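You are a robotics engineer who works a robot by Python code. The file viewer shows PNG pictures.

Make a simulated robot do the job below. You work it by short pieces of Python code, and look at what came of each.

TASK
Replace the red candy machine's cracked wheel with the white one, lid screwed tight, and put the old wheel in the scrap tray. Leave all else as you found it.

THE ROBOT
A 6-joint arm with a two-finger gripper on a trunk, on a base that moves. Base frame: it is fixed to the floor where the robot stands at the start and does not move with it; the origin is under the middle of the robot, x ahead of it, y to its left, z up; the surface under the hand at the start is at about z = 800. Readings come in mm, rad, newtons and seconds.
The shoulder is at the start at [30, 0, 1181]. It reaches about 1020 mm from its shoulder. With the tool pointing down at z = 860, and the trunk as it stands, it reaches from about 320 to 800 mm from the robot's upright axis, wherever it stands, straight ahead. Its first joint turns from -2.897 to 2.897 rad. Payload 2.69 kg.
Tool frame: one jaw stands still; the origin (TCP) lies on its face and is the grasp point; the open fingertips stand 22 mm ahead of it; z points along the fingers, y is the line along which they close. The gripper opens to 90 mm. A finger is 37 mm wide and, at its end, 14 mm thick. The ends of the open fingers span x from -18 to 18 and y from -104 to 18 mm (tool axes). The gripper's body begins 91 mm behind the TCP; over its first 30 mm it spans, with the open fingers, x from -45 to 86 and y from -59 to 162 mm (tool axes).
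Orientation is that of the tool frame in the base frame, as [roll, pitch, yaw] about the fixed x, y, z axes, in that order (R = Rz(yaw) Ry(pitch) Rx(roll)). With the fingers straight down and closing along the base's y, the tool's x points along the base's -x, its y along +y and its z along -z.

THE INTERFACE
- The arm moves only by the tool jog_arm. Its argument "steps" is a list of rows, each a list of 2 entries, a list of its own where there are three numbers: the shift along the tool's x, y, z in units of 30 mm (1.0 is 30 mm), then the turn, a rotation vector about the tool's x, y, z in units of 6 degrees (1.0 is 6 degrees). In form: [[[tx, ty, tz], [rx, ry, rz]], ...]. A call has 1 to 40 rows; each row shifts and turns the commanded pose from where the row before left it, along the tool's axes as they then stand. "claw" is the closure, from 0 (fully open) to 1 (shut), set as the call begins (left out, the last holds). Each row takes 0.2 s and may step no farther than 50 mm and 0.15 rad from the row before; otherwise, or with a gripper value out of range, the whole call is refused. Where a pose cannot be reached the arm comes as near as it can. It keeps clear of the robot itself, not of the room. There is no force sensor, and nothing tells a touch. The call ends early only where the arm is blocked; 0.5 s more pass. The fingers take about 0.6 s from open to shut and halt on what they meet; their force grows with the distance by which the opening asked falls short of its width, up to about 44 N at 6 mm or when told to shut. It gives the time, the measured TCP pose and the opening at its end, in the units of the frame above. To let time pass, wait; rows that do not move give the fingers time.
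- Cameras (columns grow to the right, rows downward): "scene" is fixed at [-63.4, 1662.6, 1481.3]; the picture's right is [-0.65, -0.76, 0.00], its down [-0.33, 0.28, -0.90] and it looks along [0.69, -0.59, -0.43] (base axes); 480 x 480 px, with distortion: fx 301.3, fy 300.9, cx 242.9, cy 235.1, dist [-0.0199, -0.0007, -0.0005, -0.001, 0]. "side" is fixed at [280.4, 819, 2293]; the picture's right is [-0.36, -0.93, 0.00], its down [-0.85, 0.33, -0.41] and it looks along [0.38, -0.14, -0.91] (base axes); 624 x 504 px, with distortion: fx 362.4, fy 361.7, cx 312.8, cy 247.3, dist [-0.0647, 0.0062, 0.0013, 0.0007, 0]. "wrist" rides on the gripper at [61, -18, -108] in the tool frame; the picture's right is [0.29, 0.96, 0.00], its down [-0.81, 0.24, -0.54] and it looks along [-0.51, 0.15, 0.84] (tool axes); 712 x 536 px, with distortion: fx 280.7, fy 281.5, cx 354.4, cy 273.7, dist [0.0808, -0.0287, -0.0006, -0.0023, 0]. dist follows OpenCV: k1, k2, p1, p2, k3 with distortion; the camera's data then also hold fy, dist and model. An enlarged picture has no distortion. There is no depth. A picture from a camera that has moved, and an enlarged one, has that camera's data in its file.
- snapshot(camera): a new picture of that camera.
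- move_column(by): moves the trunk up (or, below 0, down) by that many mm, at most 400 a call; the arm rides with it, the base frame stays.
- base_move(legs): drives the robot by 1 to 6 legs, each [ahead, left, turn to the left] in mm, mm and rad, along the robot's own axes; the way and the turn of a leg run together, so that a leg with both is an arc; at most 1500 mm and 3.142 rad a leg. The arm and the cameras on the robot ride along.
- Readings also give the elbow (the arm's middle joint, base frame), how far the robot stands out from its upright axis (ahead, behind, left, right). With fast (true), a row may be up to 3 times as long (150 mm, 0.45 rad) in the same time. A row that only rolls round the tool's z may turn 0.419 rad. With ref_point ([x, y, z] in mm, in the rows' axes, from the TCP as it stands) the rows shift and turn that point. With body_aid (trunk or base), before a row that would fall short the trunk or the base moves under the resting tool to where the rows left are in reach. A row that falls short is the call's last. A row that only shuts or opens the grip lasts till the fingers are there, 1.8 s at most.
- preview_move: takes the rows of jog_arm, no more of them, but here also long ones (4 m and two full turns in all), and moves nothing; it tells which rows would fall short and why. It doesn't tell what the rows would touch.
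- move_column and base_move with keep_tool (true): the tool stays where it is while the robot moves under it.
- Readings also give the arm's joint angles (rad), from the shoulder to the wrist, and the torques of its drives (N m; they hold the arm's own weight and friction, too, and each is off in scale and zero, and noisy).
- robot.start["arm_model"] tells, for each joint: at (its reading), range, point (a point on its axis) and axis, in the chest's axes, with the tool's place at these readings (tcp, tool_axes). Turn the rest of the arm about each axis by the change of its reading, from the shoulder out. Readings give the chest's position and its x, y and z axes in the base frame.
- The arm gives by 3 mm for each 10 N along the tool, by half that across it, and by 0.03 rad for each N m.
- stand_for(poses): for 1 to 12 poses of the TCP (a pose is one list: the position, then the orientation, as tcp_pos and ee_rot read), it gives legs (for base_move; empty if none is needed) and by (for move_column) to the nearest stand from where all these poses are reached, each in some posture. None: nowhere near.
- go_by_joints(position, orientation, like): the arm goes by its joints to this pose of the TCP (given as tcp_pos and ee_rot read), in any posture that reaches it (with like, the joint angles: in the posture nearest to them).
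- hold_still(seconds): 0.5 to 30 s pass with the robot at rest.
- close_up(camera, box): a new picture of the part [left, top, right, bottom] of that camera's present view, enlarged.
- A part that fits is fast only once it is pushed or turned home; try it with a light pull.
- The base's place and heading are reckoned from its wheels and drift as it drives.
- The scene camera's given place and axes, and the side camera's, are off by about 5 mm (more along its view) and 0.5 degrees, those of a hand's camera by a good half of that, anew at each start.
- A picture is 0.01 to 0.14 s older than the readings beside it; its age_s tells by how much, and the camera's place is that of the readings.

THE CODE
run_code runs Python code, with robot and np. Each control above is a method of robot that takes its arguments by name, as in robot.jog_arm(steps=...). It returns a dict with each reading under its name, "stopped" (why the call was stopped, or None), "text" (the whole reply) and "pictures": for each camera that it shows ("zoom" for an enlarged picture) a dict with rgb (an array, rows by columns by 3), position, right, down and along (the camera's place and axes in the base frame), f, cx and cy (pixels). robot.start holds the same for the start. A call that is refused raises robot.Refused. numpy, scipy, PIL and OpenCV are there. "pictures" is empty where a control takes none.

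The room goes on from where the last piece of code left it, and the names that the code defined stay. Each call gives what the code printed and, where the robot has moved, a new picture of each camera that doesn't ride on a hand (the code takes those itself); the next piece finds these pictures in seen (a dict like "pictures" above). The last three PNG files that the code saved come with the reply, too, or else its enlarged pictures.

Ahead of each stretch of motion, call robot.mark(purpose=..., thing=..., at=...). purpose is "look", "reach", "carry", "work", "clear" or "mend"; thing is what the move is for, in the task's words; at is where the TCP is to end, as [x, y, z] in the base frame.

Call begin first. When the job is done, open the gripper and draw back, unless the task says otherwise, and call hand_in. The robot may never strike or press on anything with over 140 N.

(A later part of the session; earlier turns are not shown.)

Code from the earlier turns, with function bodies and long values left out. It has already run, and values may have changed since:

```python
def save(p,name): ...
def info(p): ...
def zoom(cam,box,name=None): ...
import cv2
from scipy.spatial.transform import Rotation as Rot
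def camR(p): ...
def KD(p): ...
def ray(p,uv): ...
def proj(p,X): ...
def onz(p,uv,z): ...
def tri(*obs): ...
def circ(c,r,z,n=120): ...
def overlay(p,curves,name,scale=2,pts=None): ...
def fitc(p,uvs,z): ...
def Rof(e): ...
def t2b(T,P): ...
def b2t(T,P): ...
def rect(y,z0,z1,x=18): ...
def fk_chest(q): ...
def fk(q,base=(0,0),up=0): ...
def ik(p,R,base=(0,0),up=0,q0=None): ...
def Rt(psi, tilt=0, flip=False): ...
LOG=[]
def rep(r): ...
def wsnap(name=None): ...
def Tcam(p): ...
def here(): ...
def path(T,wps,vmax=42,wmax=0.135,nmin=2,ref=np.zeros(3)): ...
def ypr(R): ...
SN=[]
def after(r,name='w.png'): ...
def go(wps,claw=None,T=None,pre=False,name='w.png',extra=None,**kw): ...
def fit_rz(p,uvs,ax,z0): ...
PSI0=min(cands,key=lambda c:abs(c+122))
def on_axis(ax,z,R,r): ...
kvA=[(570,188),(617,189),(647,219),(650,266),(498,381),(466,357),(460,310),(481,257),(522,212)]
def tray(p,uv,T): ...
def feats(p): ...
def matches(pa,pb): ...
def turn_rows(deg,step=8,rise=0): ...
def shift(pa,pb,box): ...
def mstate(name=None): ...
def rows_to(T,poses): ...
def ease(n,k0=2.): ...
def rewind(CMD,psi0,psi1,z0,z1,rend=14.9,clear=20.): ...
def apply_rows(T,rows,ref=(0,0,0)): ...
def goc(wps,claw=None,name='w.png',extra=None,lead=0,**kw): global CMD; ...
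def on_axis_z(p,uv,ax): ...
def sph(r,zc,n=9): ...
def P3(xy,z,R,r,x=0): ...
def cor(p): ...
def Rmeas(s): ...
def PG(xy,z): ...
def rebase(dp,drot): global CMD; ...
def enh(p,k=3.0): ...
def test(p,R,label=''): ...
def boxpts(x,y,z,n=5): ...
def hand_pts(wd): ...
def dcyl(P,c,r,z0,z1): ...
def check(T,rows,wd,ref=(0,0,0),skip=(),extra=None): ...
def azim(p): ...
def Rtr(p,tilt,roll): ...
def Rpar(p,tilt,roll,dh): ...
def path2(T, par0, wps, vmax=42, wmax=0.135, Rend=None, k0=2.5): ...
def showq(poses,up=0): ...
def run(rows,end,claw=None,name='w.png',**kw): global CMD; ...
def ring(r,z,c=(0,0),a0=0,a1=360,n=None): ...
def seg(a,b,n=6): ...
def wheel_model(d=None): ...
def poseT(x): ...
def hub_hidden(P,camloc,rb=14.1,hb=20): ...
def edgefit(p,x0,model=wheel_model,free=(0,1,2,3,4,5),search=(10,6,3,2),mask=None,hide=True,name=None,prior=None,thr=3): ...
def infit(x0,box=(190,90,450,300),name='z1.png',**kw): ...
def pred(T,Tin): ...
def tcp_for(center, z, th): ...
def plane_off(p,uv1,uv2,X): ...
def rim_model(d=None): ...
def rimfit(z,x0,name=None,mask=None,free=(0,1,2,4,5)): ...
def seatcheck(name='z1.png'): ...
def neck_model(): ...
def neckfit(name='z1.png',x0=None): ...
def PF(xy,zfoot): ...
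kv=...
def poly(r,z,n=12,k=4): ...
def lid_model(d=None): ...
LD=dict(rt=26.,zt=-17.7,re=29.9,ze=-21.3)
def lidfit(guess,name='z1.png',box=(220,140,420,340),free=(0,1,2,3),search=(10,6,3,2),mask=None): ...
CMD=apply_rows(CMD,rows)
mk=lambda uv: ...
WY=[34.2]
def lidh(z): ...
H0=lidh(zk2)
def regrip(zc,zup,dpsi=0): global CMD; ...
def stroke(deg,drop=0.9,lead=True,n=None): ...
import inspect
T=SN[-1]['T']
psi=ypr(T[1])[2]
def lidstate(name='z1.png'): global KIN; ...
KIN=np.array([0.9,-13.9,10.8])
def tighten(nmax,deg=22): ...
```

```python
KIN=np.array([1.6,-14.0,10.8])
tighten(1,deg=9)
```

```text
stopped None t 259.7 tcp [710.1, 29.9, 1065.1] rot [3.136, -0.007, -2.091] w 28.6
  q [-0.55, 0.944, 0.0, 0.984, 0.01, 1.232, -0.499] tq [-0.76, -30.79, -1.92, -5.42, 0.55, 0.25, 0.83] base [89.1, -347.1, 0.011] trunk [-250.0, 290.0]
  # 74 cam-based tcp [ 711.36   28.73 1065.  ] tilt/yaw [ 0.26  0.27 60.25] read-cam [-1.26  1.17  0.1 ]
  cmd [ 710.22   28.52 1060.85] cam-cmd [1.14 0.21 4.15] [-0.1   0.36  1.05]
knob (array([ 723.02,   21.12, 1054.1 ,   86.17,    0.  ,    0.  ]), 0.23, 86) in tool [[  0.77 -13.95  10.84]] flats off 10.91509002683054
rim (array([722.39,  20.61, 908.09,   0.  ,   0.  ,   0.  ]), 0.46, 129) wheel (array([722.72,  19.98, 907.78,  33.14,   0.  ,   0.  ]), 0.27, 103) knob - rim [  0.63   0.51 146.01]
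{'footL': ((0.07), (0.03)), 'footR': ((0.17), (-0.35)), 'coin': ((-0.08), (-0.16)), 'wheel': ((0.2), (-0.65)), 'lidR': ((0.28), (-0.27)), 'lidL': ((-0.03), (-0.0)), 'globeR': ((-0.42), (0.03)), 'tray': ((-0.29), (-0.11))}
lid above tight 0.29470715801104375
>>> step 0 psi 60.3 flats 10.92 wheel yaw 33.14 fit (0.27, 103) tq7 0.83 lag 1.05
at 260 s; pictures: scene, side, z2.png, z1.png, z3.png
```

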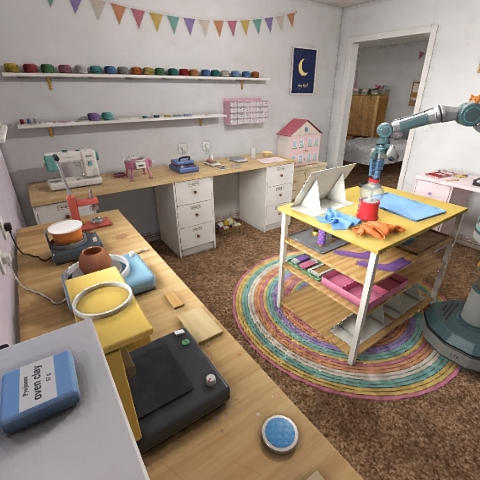

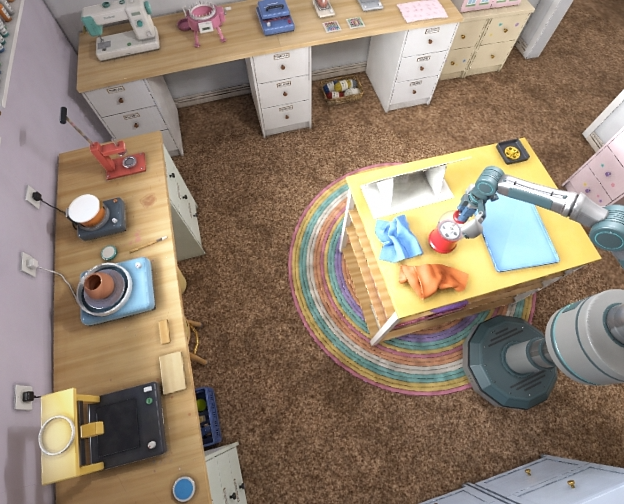

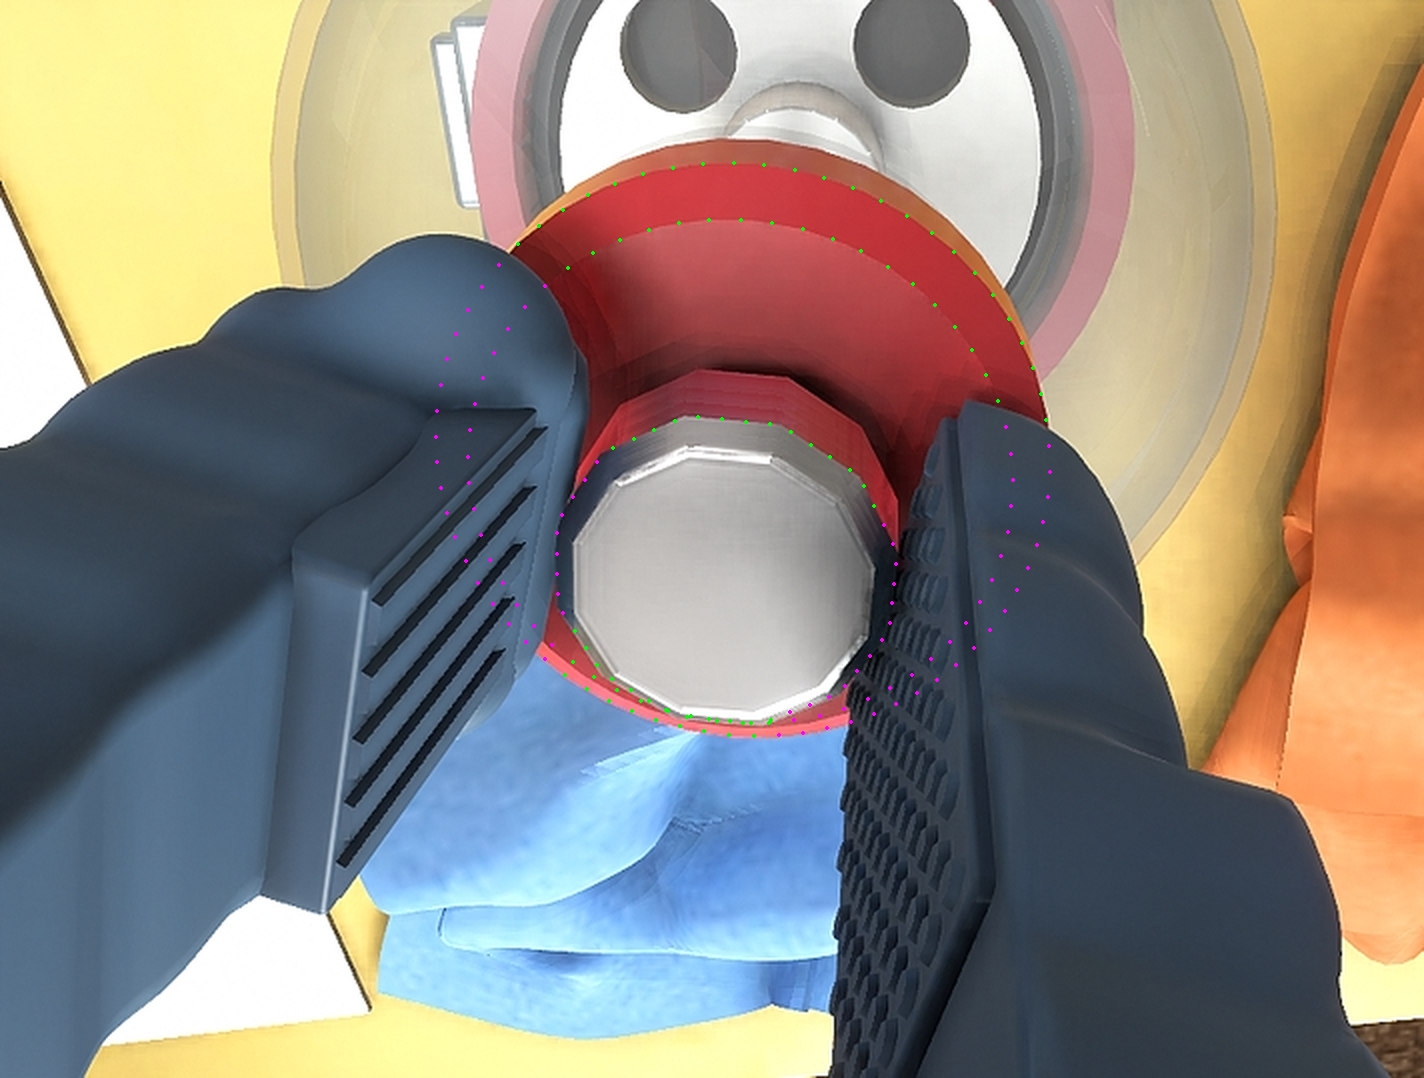

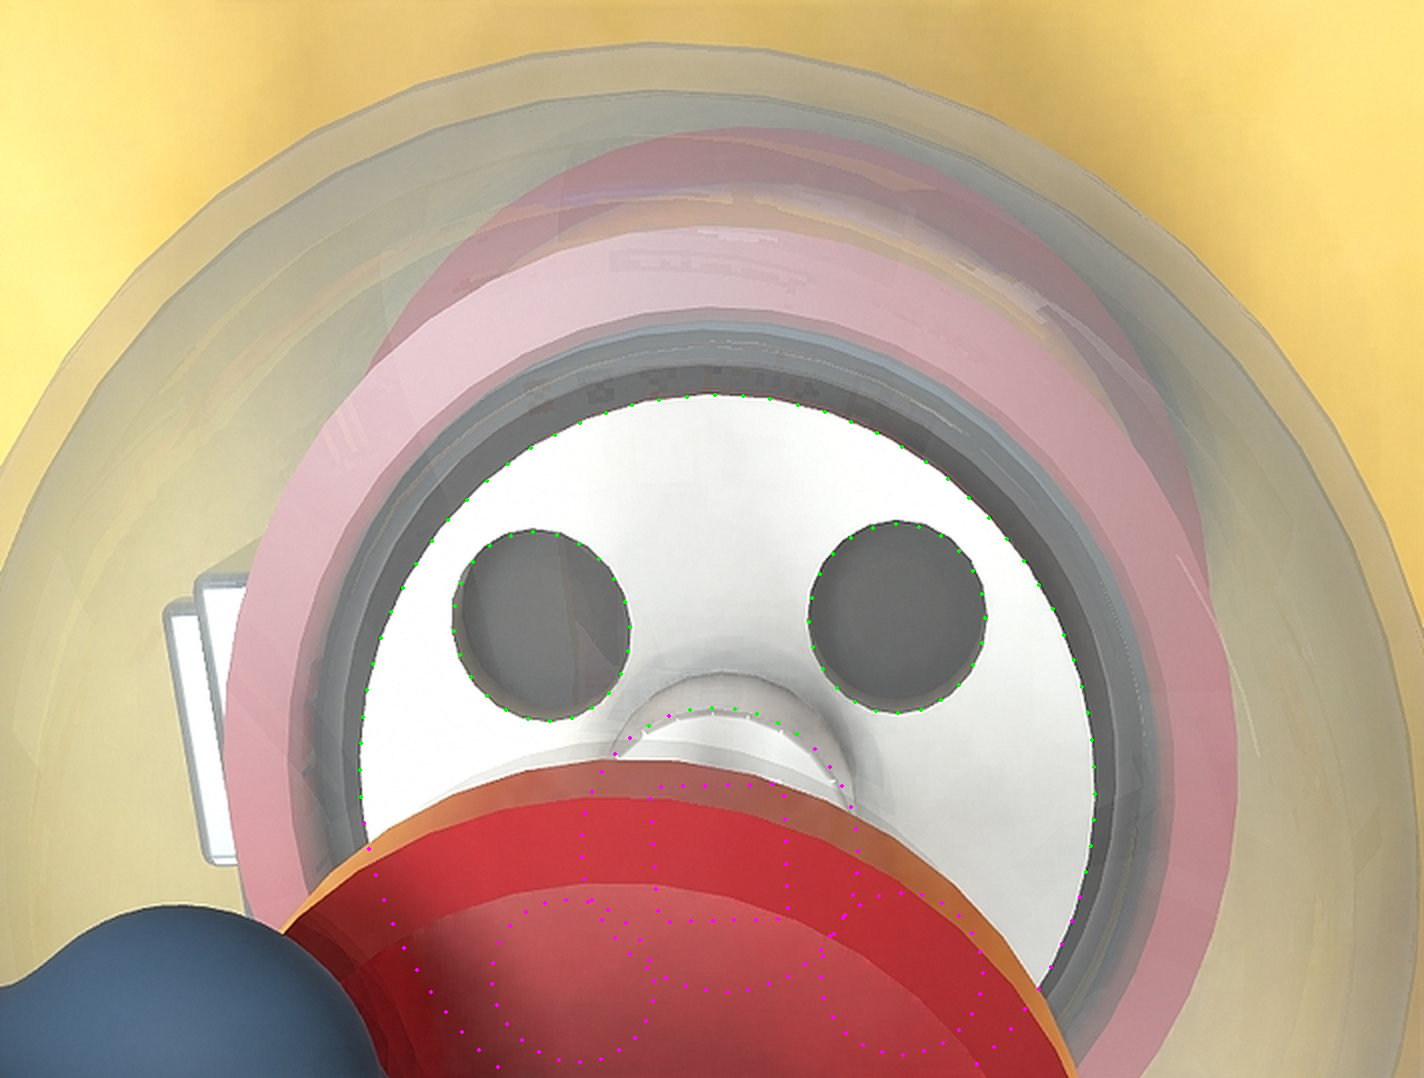

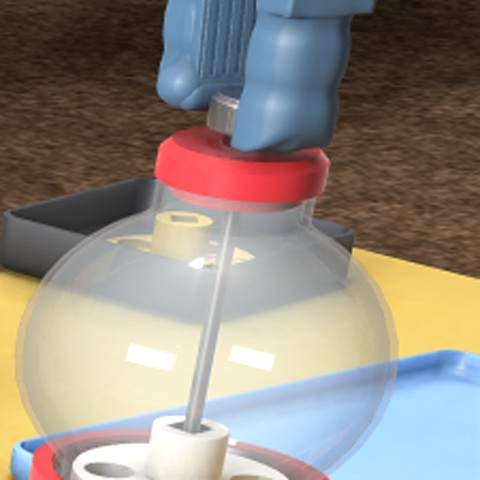

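```python
for i,s in enumerate(SN):
    r=s['r']; print(i,round(r['time_s'],1),s['T'][0],ypr(s['T'][1]),'w',round(r['gripper_width'],1),'q7',r['joint angles'][-1],'t7',r['joint torques'][-1])
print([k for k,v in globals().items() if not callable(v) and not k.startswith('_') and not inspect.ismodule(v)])
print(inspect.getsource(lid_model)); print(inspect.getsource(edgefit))
```

```text
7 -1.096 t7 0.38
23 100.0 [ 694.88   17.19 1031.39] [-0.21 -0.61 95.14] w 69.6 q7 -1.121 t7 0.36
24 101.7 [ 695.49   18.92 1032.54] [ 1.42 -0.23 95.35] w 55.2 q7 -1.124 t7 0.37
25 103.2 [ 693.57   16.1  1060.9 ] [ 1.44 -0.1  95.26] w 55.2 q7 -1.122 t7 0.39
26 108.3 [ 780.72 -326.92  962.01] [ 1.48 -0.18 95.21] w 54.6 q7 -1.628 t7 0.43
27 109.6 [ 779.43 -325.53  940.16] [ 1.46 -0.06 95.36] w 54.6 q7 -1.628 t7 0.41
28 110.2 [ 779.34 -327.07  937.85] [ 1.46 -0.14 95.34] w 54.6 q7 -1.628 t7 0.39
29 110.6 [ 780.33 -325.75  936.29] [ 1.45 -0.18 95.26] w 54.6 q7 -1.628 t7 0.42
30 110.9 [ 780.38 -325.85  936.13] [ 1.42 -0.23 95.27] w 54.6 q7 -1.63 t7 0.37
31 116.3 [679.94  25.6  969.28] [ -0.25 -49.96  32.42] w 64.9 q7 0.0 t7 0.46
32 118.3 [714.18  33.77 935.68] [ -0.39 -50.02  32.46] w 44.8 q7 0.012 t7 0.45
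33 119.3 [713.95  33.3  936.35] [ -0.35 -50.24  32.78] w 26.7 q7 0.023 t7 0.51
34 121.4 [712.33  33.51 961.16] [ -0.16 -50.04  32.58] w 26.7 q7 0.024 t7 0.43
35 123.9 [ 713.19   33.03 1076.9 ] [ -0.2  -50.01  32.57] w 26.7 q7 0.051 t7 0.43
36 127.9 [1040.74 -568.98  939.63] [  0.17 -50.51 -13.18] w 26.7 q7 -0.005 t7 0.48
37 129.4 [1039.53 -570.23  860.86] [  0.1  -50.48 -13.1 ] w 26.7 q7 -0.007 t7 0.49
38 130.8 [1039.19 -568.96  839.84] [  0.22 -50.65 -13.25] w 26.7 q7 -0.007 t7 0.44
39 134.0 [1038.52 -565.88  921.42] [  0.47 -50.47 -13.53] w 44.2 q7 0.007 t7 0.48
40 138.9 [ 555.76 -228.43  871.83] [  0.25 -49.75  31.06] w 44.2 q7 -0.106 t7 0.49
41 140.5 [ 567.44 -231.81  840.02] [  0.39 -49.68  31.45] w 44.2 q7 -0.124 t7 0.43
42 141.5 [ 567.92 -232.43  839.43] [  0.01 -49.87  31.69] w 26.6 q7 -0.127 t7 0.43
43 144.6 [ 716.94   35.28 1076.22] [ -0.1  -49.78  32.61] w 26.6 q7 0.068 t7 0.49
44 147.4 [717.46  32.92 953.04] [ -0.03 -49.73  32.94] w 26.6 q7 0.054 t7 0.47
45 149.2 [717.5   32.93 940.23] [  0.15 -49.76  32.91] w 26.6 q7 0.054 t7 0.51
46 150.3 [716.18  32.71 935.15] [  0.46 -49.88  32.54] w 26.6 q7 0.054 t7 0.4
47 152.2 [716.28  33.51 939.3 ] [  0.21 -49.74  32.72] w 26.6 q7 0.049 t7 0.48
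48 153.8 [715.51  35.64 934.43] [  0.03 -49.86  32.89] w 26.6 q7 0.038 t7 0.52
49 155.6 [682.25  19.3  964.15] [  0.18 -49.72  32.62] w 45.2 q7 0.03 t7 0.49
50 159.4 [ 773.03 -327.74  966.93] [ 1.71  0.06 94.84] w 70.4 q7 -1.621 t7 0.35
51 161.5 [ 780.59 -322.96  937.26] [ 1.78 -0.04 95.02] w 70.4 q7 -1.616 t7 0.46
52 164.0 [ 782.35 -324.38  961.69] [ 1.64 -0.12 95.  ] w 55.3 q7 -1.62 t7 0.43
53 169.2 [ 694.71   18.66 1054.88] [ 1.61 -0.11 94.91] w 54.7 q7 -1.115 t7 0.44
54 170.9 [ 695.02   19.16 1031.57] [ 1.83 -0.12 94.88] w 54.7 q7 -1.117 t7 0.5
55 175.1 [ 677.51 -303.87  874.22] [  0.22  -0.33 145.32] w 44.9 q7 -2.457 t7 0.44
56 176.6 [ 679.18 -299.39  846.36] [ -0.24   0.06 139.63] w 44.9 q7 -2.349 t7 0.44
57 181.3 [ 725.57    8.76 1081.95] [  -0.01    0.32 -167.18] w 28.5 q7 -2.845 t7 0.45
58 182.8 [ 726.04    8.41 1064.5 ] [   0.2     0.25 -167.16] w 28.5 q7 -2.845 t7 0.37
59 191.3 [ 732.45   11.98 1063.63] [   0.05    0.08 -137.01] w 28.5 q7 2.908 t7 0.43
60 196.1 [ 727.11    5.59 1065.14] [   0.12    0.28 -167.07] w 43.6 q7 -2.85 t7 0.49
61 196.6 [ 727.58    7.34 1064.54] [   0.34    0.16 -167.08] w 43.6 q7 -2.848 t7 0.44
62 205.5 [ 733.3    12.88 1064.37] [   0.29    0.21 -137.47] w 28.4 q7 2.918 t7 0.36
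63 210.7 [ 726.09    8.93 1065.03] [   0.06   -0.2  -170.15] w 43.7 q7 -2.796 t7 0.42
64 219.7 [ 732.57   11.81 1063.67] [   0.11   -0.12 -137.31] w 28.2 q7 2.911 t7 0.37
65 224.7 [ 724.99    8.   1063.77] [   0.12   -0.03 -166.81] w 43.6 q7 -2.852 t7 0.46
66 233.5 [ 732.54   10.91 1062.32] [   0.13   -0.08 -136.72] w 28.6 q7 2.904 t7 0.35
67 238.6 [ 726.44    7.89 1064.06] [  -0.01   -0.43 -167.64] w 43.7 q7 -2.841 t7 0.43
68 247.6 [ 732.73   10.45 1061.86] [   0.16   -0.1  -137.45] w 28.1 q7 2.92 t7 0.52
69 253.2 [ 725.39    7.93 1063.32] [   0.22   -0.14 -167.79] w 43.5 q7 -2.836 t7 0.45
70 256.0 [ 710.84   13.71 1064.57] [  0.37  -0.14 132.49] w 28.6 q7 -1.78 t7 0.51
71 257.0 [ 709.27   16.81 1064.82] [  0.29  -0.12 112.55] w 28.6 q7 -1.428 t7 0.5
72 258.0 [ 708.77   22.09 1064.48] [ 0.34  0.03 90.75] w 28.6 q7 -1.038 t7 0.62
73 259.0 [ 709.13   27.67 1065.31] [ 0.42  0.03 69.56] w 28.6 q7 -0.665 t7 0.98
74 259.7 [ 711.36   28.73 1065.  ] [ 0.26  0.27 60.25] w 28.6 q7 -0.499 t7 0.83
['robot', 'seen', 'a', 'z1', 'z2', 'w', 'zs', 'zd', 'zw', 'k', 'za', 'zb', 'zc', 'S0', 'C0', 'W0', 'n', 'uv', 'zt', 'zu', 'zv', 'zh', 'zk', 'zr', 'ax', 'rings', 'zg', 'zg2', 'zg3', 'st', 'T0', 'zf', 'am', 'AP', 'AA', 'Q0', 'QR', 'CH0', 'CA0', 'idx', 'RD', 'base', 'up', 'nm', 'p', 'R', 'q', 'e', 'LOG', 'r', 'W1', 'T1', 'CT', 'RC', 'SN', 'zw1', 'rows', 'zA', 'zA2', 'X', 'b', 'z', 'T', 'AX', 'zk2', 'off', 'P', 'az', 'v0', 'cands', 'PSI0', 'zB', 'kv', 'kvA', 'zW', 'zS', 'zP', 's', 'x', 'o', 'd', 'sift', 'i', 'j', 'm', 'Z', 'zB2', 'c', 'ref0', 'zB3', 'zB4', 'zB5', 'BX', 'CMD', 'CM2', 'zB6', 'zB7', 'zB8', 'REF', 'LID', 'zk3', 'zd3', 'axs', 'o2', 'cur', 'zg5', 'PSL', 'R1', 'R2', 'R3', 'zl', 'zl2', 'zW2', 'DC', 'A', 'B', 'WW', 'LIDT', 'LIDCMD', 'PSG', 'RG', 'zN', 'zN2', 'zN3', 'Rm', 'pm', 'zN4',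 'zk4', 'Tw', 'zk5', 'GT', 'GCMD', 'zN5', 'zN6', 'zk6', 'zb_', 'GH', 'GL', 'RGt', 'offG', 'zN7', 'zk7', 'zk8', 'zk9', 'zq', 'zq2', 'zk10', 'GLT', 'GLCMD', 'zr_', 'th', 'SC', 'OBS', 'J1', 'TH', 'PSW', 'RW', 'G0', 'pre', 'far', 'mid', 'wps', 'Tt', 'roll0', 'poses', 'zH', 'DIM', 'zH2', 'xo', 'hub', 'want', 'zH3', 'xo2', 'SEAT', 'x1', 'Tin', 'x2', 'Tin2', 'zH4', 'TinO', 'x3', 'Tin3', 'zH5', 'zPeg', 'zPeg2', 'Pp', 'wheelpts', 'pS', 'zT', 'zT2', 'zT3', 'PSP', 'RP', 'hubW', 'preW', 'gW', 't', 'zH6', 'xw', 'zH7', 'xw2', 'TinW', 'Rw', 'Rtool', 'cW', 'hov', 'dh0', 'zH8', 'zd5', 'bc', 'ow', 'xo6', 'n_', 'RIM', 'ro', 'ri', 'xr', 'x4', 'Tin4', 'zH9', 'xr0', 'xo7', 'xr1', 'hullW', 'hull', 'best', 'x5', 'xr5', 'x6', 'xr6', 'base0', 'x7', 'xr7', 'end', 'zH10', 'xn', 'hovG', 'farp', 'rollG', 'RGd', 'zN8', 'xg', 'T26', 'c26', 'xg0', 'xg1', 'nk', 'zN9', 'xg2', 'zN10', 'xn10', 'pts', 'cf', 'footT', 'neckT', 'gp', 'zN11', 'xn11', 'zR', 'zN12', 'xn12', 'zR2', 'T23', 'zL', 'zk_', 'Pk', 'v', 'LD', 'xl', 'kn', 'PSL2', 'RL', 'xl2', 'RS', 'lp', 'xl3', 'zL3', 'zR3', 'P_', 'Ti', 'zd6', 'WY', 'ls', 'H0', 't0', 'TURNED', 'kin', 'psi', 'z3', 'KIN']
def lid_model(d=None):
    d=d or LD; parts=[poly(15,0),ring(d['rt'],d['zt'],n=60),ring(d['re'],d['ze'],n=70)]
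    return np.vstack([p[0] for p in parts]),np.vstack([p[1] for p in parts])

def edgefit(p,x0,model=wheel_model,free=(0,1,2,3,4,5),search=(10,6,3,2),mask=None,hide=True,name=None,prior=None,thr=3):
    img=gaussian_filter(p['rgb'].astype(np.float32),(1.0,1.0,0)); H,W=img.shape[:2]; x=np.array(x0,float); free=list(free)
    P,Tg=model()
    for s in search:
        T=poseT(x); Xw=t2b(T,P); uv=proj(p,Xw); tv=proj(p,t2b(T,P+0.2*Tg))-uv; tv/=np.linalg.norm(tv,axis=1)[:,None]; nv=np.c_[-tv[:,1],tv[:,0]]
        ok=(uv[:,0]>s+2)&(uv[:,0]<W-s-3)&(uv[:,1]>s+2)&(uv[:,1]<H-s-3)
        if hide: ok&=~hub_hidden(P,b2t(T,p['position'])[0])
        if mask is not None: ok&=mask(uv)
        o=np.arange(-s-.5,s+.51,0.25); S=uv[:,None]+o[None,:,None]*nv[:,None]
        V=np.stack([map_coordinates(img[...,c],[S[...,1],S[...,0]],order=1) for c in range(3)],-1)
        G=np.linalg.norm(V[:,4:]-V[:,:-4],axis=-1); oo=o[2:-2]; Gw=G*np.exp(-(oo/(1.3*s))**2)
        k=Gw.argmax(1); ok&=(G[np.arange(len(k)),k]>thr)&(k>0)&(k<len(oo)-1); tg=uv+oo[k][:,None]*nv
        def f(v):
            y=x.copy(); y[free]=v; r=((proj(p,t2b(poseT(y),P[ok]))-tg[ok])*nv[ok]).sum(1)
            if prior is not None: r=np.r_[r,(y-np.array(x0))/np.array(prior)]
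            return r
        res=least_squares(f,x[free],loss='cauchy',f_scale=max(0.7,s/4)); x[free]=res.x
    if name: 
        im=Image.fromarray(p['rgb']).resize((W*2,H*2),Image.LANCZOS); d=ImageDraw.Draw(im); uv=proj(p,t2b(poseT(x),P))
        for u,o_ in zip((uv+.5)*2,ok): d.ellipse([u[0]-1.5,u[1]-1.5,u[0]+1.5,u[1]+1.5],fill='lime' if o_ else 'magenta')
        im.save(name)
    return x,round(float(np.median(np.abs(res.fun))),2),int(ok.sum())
at 260 s; pictures: none, as the robot has not moved
```

```python
for i,s in enumerate(SN[:23]):
    r=s['r']; print(i,round(r['time_s'],1),s['T'][0],ypr(s['T'][1]),'w',round(r['gripper_width'],1),'q7',r['joint angles'][-1],'t7',r['joint torques'][-1])
print(PSI0,kv,kvA)
for nm_ in ['zA','zA2','zB','zB2','zB3','zB4','zB5','zB6','zB7','zB8']:
    z_=globals()[nm_]; print(nm_,z_['position'],z_['f'],z_['rgb'].shape, z_.get('time_s'))
print(LD)
```

```text
0 7.9 [ 521.85 -298.33 1000.53] [ 0.01 -0.12  0.24] w 90.0 q7 0.115 t7 0.44
1 11.4 [ 660.7   -84.84 1106.41] [ -0.02  -0.02 -72.06] w 52.2 q7 1.696 t7 0.39
2 13.5 [ 740.32   11.87 1091.25] [   0.12    0.18 -117.1 ] w 52.2 q7 2.559 t7 0.38
3 17.5 [ 737.71   23.13 1060.85] [ -0.17  -0.29 -77.28] w 28.3 q7 1.88 t7 0.47
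4 24.7 [ 723.59    8.24 1062.31] [   0.23   -0.68 -166.92] w 28.3 q7 -2.852 t7 0.43
5 25.2 [ 723.89    8.13 1062.36] [   0.22   -0.73 -166.91] w 28.3 q7 -2.854 t7 0.38
6 30.7 [ 734.61   10.51 1063.43] [   0.06   -0.29 -136.86] w 43.6 q7 2.906 t7 0.38
7 36.6 [ 715.82   34.08 1061.79] [ 0.05  0.21 27.79] w 28.3 q7 0.07 t7 0.28
8 41.6 [ 727.19    8.24 1062.59] [   0.29   -0.37 -166.69] w 28.3 q7 -2.854 t7 0.41
9 47.1 [ 731.47   11.01 1062.65] [   0.17    0.01 -137.16] w 43.4 q7 2.913 t7 0.43
10 52.5 [ 716.48   35.87 1063.05] [ 0.08  0.16 27.92] w 28.3 q7 0.068 t7 0.33
11 57.3 [ 725.13    7.86 1062.06] [   0.11   -0.12 -166.79] w 28.3 q7 -2.854 t7 0.45
12 57.9 [ 725.32    7.82 1062.16] [   0.2    -0.19 -166.84] w 28.3 q7 -2.852 t7 0.47
13 62.9 [ 732.68   11.86 1063.31] [  -0.11   -0.23 -137.26] w 43.7 q7 2.913 t7 0.36
14 68.3 [ 715.07   34.41 1063.72] [ 0.21 -0.05 27.98] w 28.4 q7 0.065 t7 0.48
15 73.0 [ 725.23    8.19 1063.77] [   0.3    -0.44 -166.79] w 28.4 q7 -2.854 t7 0.4
16 77.9 [ 733.56   11.9  1063.65] [  -0.01   -0.15 -137.22] w 43.6 q7 2.911 t7 0.41
17 83.3 [ 714.92   33.93 1064.82] [ 0.1   0.01 27.92] w 28.5 q7 0.066 t7 0.33
18 88.0 [ 725.6     9.4  1068.14] [   0.4    -0.2  -166.99] w 28.5 q7 -2.845 t7 0.38
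19 89.2 [ 726.4     8.02 1099.6 ] [   0.16   -0.32 -167.12] w 28.5 q7 -2.847 t7 0.4
20 93.1 [ 682.57 -300.28  865.61] [  0.33  -0.19 145.11] w 28.5 q7 -2.443 t7 0.46
21 94.1 [ 680.99 -300.09  845.42] [  0.3   -0.11 145.19] w 28.5 q7 -2.445 t7 0.34
22 97.9 [ 688.24   21.67 1061.71] [ 0.31  0.47 95.19] w 69.6 q7 -1.096 t7 0.38
-117.15408730174852 [(352, 186), (390, 201), (413, 229), (420, 267), (408, 299), (378, 319), (340, 324), (303, 313), (277, 287), (270, 251), (283, 217), (313, 194)] [(570, 188), (617, 189), (647, 219), (650, 266), (498, 381), (466, 357), (460, 310), (481, 257), (522, 212)]
zA [ 624.5  -32.3 1214.2] 837.9 (539, 712, 3) None
zA2 [ 624.5  -32.3 1214.2] 2642.0 (539, 712, 3) None
zB [ 751.5   74.4 1199.2] 770.8 (539, 712, 3) None
zB2 [ 746.5   77.4 1168.5] 767.3 (539, 712, 3) None
zB3 [ 746.    77.6 1169.2] 767.3 (539, 712, 3) None
zB4 [ 706.6   79.3 1168.4] 674.0 (539, 712, 3) None
zB5 [ 780.1   40.6 1169.3] 674.0 (539, 712, 3) None
zB6 [ 766.2   67.  1171.3] 767.3 (539, 712, 3) None
zB7 [ 671.4   -8.9 1171. ] 767.3 (539, 712, 3) None
zB8 [ 783.    40.8 1169.9] 767.3 (539, 712, 3) None
{'rt': 26.0, 'zt': -17.7, 're': 29.9, 'ze': -21.3}
at 260 s; pictures: none, as the robot has not moved
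```

```python
def oldfit(z,T,kin,name=None,yaws=(0,10,20)):
    out=[]
    for dy in yaws:
        g=np.r_[kin,ypr(T[1])[2]+15+dy,0,0]
        def mk(uv):
            X=np.array([onz(cor(z),u,g[2]-18) for u in uv]); Xt=b2t(T,X); return (Xt[:,0]>2)|((Xt[:,1]>-27)&(Xt[:,1]<-4))
        x=edgefit(cor(z),g,model=lid_model,free=(0,1,2,3),hide=False,search=(14,9,5,3,2),name=name if dy==0 else None,mask=mk)
        out.append(x); print('   ',x,'flats',round((x[0][3]-ypr(T[1])[2])%30-15,2),'yaw mod30',round(x[0][3]%30,2))
for nm_,i,nmz in (('zB',2,'z1.png'),('zB2',3,'z2.png'),('zB3',3,None)):
    z_=globals()[nm_]; T_=Tcam(z_) ; print(nm_,T_[0],ypr(T_[1]),SN[i]['T'][0])
    T_=SN[i]['T']
    oldfit(z_,T_,np.array([723.3,21.0,1054.0]),name=nmz)
for r in LOG[:6]: print(round(r['time_s'],1),r['tcp_pos'],r['ee_rot'],r['gripper_width'],r['joint torques'])
```

```text
zB [ 740.32   11.87 1091.25] [   0.12    0.18 -117.1 ] [ 740.32   11.87 1091.25]
    (array([ 723.49,   22.32, 1054.35, -102.38,    0.  ,    0.  ]), 0.24, 112) flats -0.28 yaw mod30 17.62
    (array([ 723.49,   22.32, 1054.33, -102.44,    0.  ,    0.  ]), 0.24, 112) flats -0.33 yaw mod30 17.56
    (array([ 723.49,   22.33, 1054.37,  -72.48,    0.  ,    0.  ]), 0.16, 112) flats -0.38 yaw mod30 17.52
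zB2 [ 734.37   14.44 1060.9 ] [  -0.26   -0.26 -117.04] [ 737.71   23.13 1060.85]
    (array([ 722.38,   23.17, 1053.97,  -72.03,    0.  ,    0.  ]), 0.27, 118) flats -9.76 yaw mod30 17.97
    (array([ 722.39,   23.15, 1054.08,  -61.03,    0.  ,    0.  ]), 0.32, 115) flats 1.24 yaw mod30 28.97
    (array([ 722.37,   23.15, 1053.96,  -42.04,    0.  ,    0.  ]), 0.25, 117) flats -9.76 yaw mod30 17.96
zB3 [ 734.57   14.35 1061.69] [   0.11   -0.24 -116.97] [ 737.71   23.13 1060.85]
    (array([ 723.18,   22.78, 1054.77,  -72.87,    0.  ,    0.  ]), 0.26, 95) flats -10.59 yaw mod30 17.13
    (array([ 723.16,   22.71, 1054.56,  -52.34,    0.  ,    0.  ]), 0.26, 91) flats 9.94 yaw mod30 7.66
    (array([ 723.19,   22.78, 1054.77,  -42.99,    0.  ,    0.  ]), 0.26, 96) flats -10.71 yaw mod30 17.01
7.9 [523.6, -296.4, 1001.0] [-3.141, 0.002, -3.136] 90.0 [-2.53, -20.08, -1.92, -2.95, 0.43, 0.15, 0.44]
11.4 [659.2, -83.4, 1106.7] [3.14, -0.003, 1.884] 52.2 [-1.76, -27.29, -1.83, -5.81, 0.37, 0.07, 0.39]
13.5 [738.7, 12.8, 1092.2] [3.138, -0.001, 1.096] 52.2 [-1.38, -33.25, -1.93, -6.55, 0.36, 0.15, 0.38]
14.7 [735.6, 14.4, 1061.2] [-3.138, 0.004, 1.099] 52.2 [-2.31, -33.54, -1.82, -6.5, 0.37, 0.14, 0.42]
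15.4 [734.4, 15.7, 1061.4] [3.137, 0.004, 1.099] 28.3 [-1.13, -33.28, -1.94, -7.32, 0.26, -0.36, 0.38]
17.5 [738.0, 24.6, 1061.5] [-3.141, 0.004, 1.793] 28.3 [-2.02, -37.97, -1.94, -8.3, 0.18, -0.29, 0.47]
at 260 s; pictures: z1.png, z2.png
```

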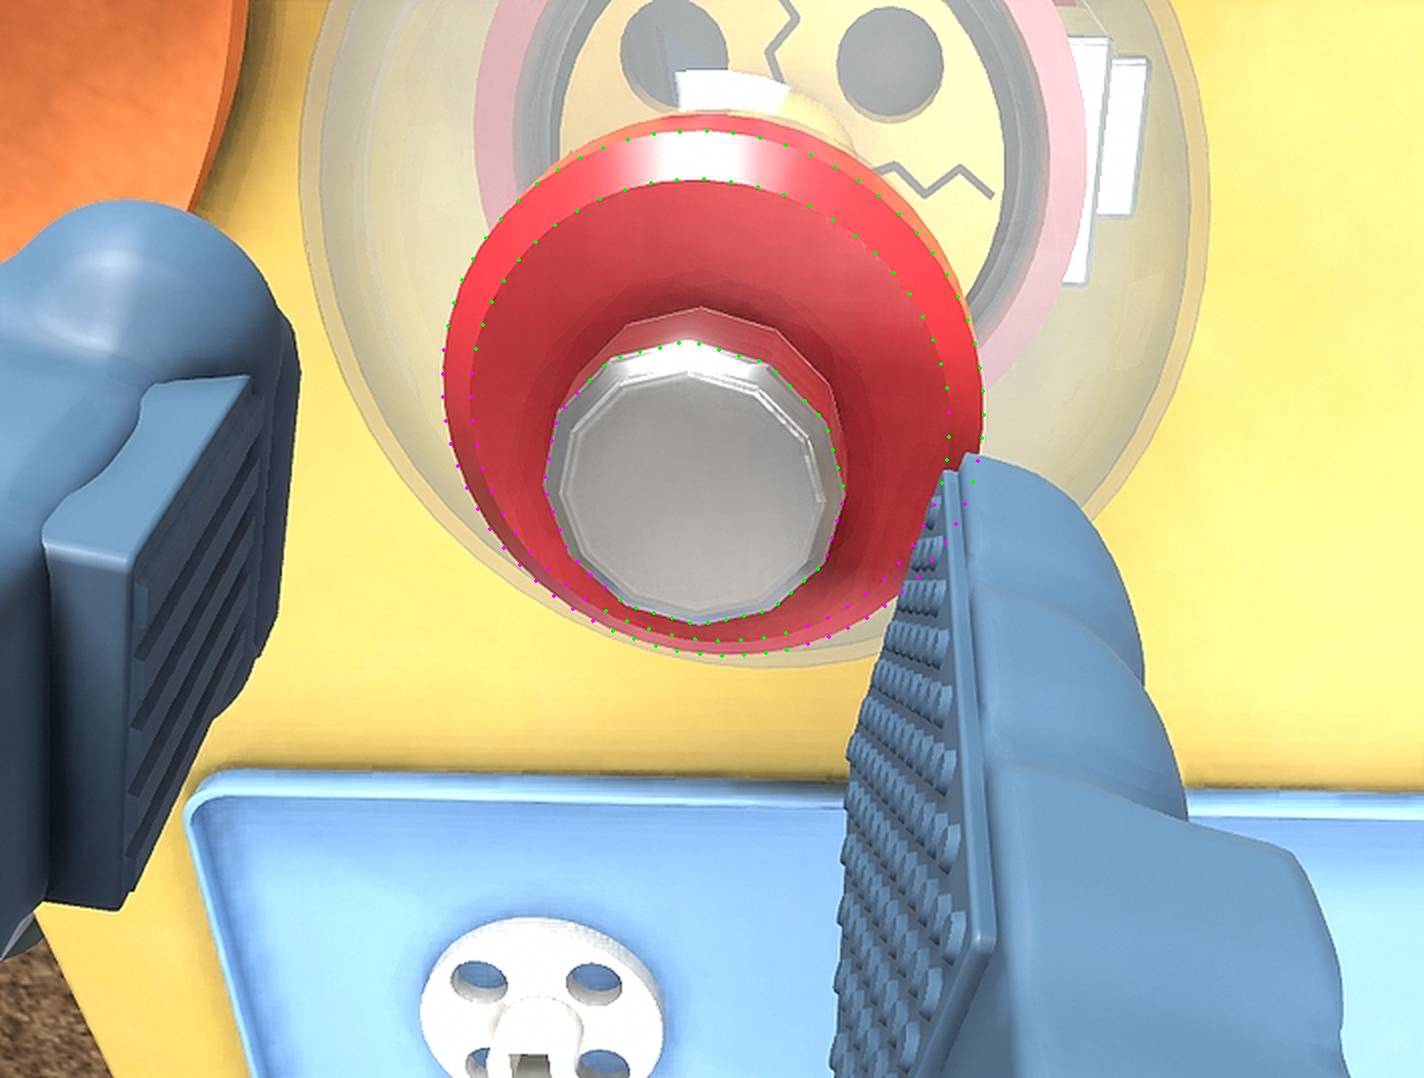

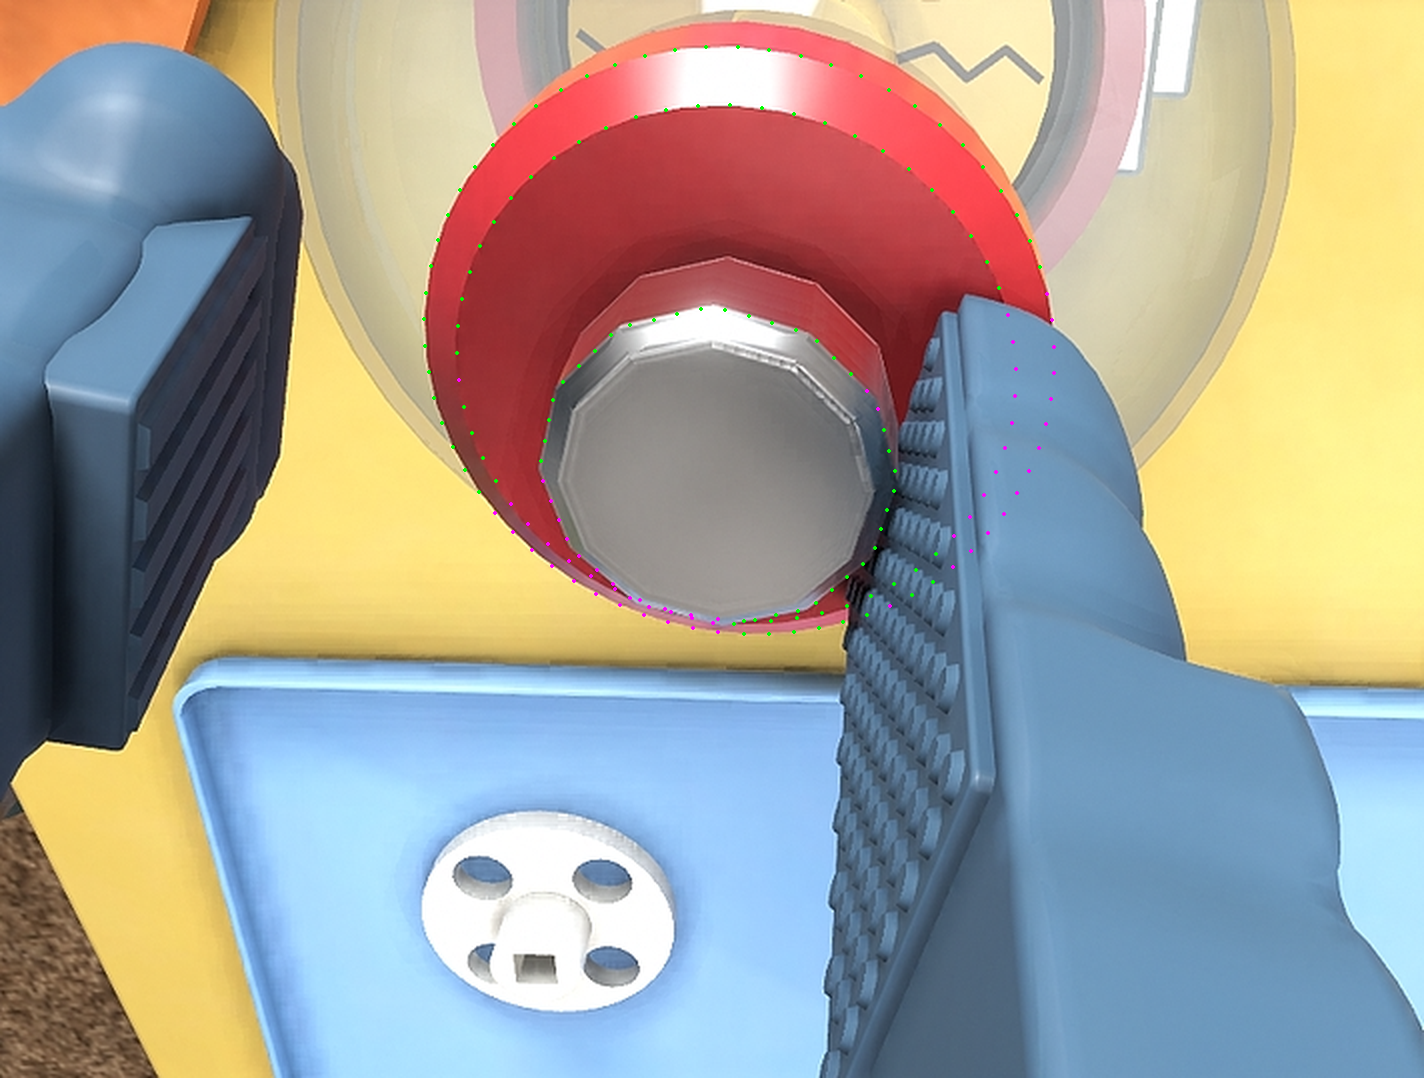

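```python
for nm_,nmz in (('zB3',None),('zB4','z1.png'),('zB5','z2.png')):
    z_=globals()[nm_]; T_=Tcam(z_) ; print(nm_,T_[0],ypr(T_[1]))
    oldfit(z_,T_,t2b(T_,[0,-14,6.8])[0],name=nmz,yaws=(0,-8,8))
```

```text
zB3 [ 734.57   14.35 1061.69] [   0.11   -0.24 -116.97]
    (array([ 723.16,   22.76, 1054.61, -102.57,    0.  ,    0.  ]), 0.24, 92) flats -0.59 yaw mod30 17.43
    (array([ 726.57,   28.59, 1070.74,  -81.49,    0.  ,    0.  ]), 0.56, 46) flats -9.52 yaw mod30 8.51
    (array([ 726.91,   31.41, 1076.01,  -73.33,    0.  ,    0.  ]), 0.63, 51) flats -1.35 yaw mod30 16.67
zB4 [ 737.71   23.13 1060.85] [ -0.17  -0.29 -77.28]
    (array([ 723.56,   21.98, 1053.88,  -63.57,    0.  ,    0.  ]), 0.24, 92) flats -1.3 yaw mod30 26.43
    (array([ 723.57,   22.  , 1053.91,  -63.33,    0.  ,    0.  ]), 0.24, 89) flats -1.05 yaw mod30 26.67
    (array([ 723.52,   22.05, 1054.36,  -45.65,    0.  ,    0.  ]), 0.23, 92) flats -13.37 yaw mod30 14.35
zB5 [ 723.59    8.24 1062.31] [   0.23   -0.68 -166.92]
    (array([ 726.1 ,   23.95, 1063.6 , -178.4 ,    0.  ,    0.  ]), 0.59, 43) flats 3.52 yaw mod30 1.6
    (array([ 722.18,   22.24, 1055.13, -154.36,    0.  ,    0.  ]), 0.22, 91) flats -2.45 yaw mod30 25.64
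    (array([ 733.28,   25.29, 1079.37,  -82.55,    0.  ,    0.  ]), 0.65, 31) flats 9.36 yaw mod30 7.45
at 260 s; pictures: z1.png, z2.png
```

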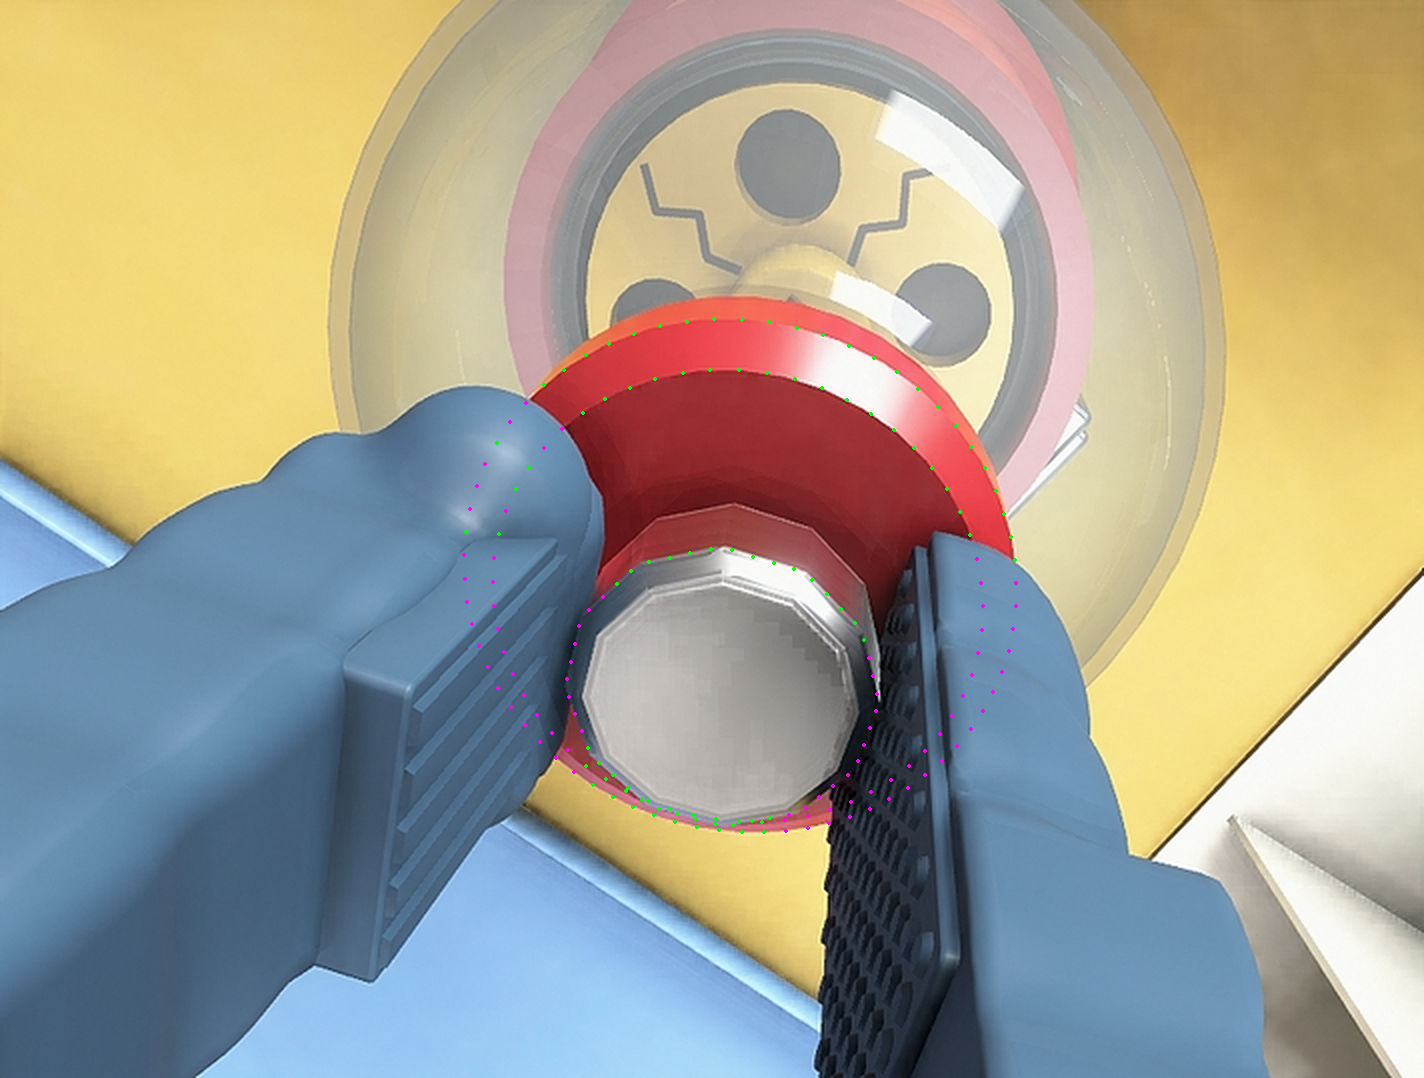

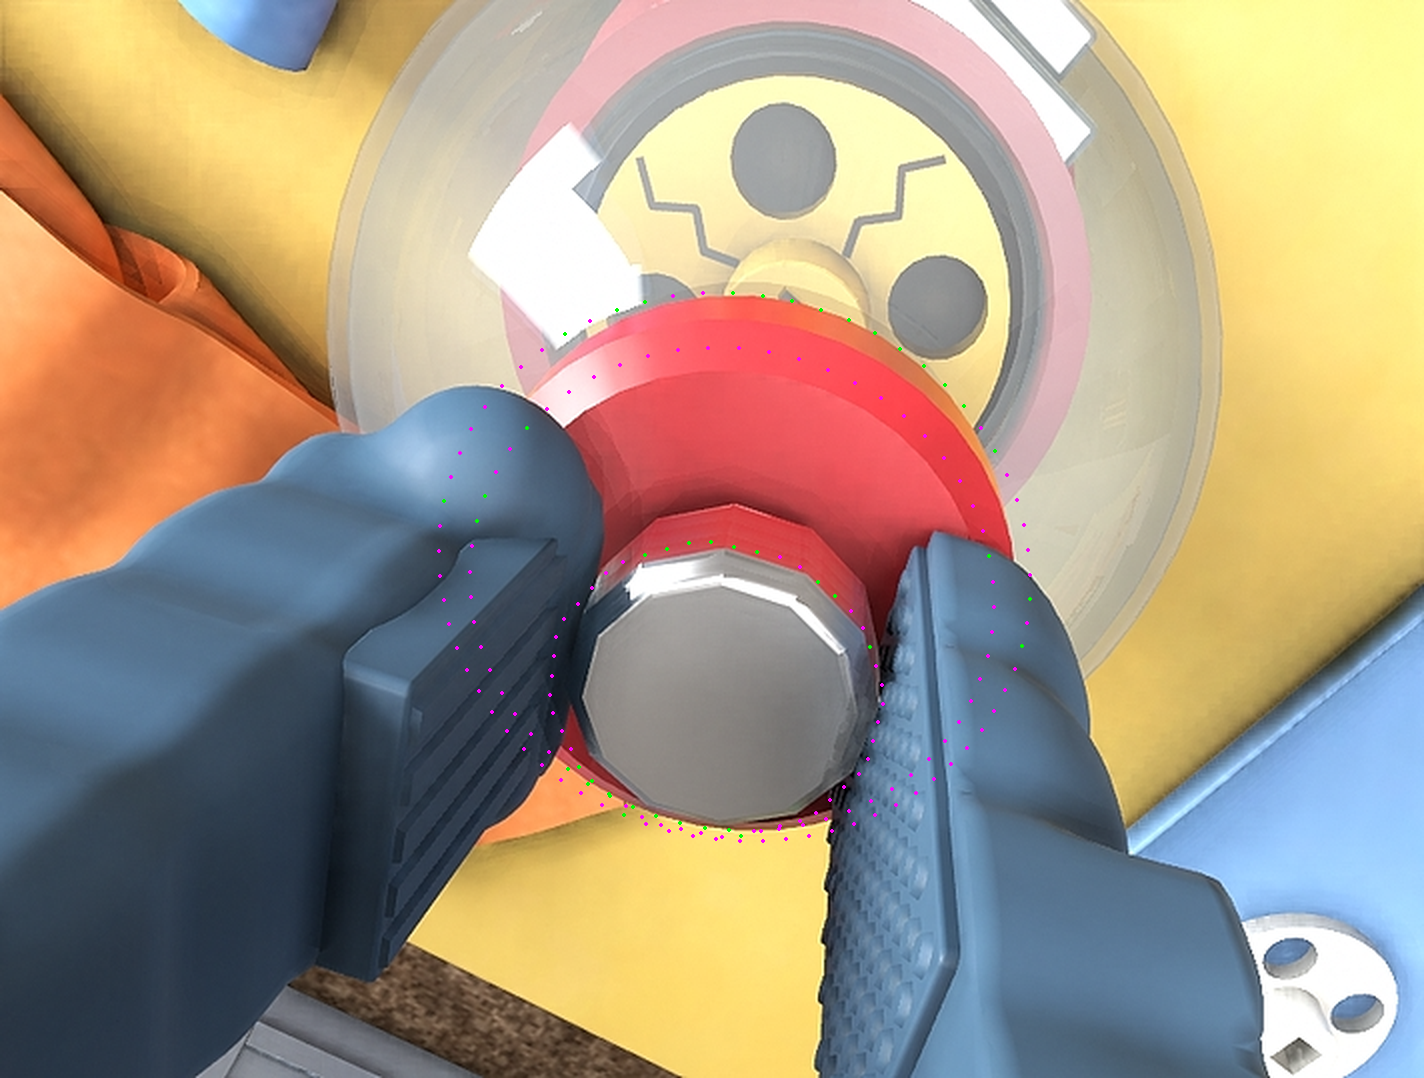

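```python
R=CMD[1]; p0=CMD[0].copy()
yv=R@np.array([0,1.,0]); back=np.array([89-722.7,-347-21.9,0]); back/=np.linalg.norm(back); U=np.array([0,0,1.])
pts=[p0+4*U, p0+4.5*U+1*yv, p0+6*U+3.5*yv, p0+14*U+5*yv, p0+30*U+5*yv, p0+50*U+5*yv+4*back, p0+70*U+5*yv+18*back,
     p0+86*U+5*yv+42*back, p0+98*U+5*yv+72*back, p0+106*U+5*yv+102*back, p0+111*U+5*yv+126*back, p0+114*U+5*yv+142*back, p0+115*U+5*yv+148*back]
poses=[CMD]+[(p,R) for p in pts]
rows=rows_to(CMD,poses)
print(len(rows),rows[:3]); pv=robot.preview_move(steps=rows)['text']; print(pv[:200])
assert 'every row is in reach' in pv
robot.mark(purpose='clear',thing="the red candy machine's lid",at=[float(v) for v in pts[-1]])
p=run(rows,poses[-1],claw=0.0)
z=mstate('z1.png'); zk=zoom('scene',[362,173,386,197],'z2.png'); print('lid above tight',(H0-lidh(zk))/3.25)
zz=zoom('side',[490,130,540,175],'z3.png')
```

```text
14 [[[0.0, 0.0, 0.0], [0.0, 0.0, 0.0]], [[0.0, 0.0, -0.13333333333333314], [0.0, 0.0, 0.0]], [[-6.551692809228639e-16, 0.03333333333333231, -0.016666666666666642], [0.0, 0.0, 0.0]]]
every row is in reach
stopped None t 263.5 tcp [579.3, -42.4, 1180.7] rot [3.141, 0.0, -2.103] w 89.5
  q [-0.56, 0.449, 0.0, 1.55, 0.01, 1.155, -0.475] tq [-1.92, -23.21, -2.01, -6.46, 0.47, 0.15, 0.37] base [89.1, -347.1, 0.011] trunk [-250.0, 290.0]
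  # 75 cam-based tcp [ 580.33  -41.97 1179.81] tilt/yaw [-0.   -0.01 59.43] read-cam [-1.03 -0.43  0.89]
  cmd [ 578.02  -43.38 1175.85] cam-cmd [2.3  1.41 3.96] [ 0.01 -0.01  0.23]
{'footL': ((0.19), (-0.07)), 'footR': ((0.17), (-0.39)), 'coin': ((-0.08), (-0.16)), 'wheel': ((0.22), (-0.65)), 'lidR': ((0.04), (-0.19)), 'lidL': ((0.06), (-0.1)), 'globeR': ((-0.41), (0.03)), 'tray': ((-0.3), (-0.1))}
lid above tight [0.29 0.06]
at 264 s; pictures: scene, side, z1.png, z2.png, z3.png
```

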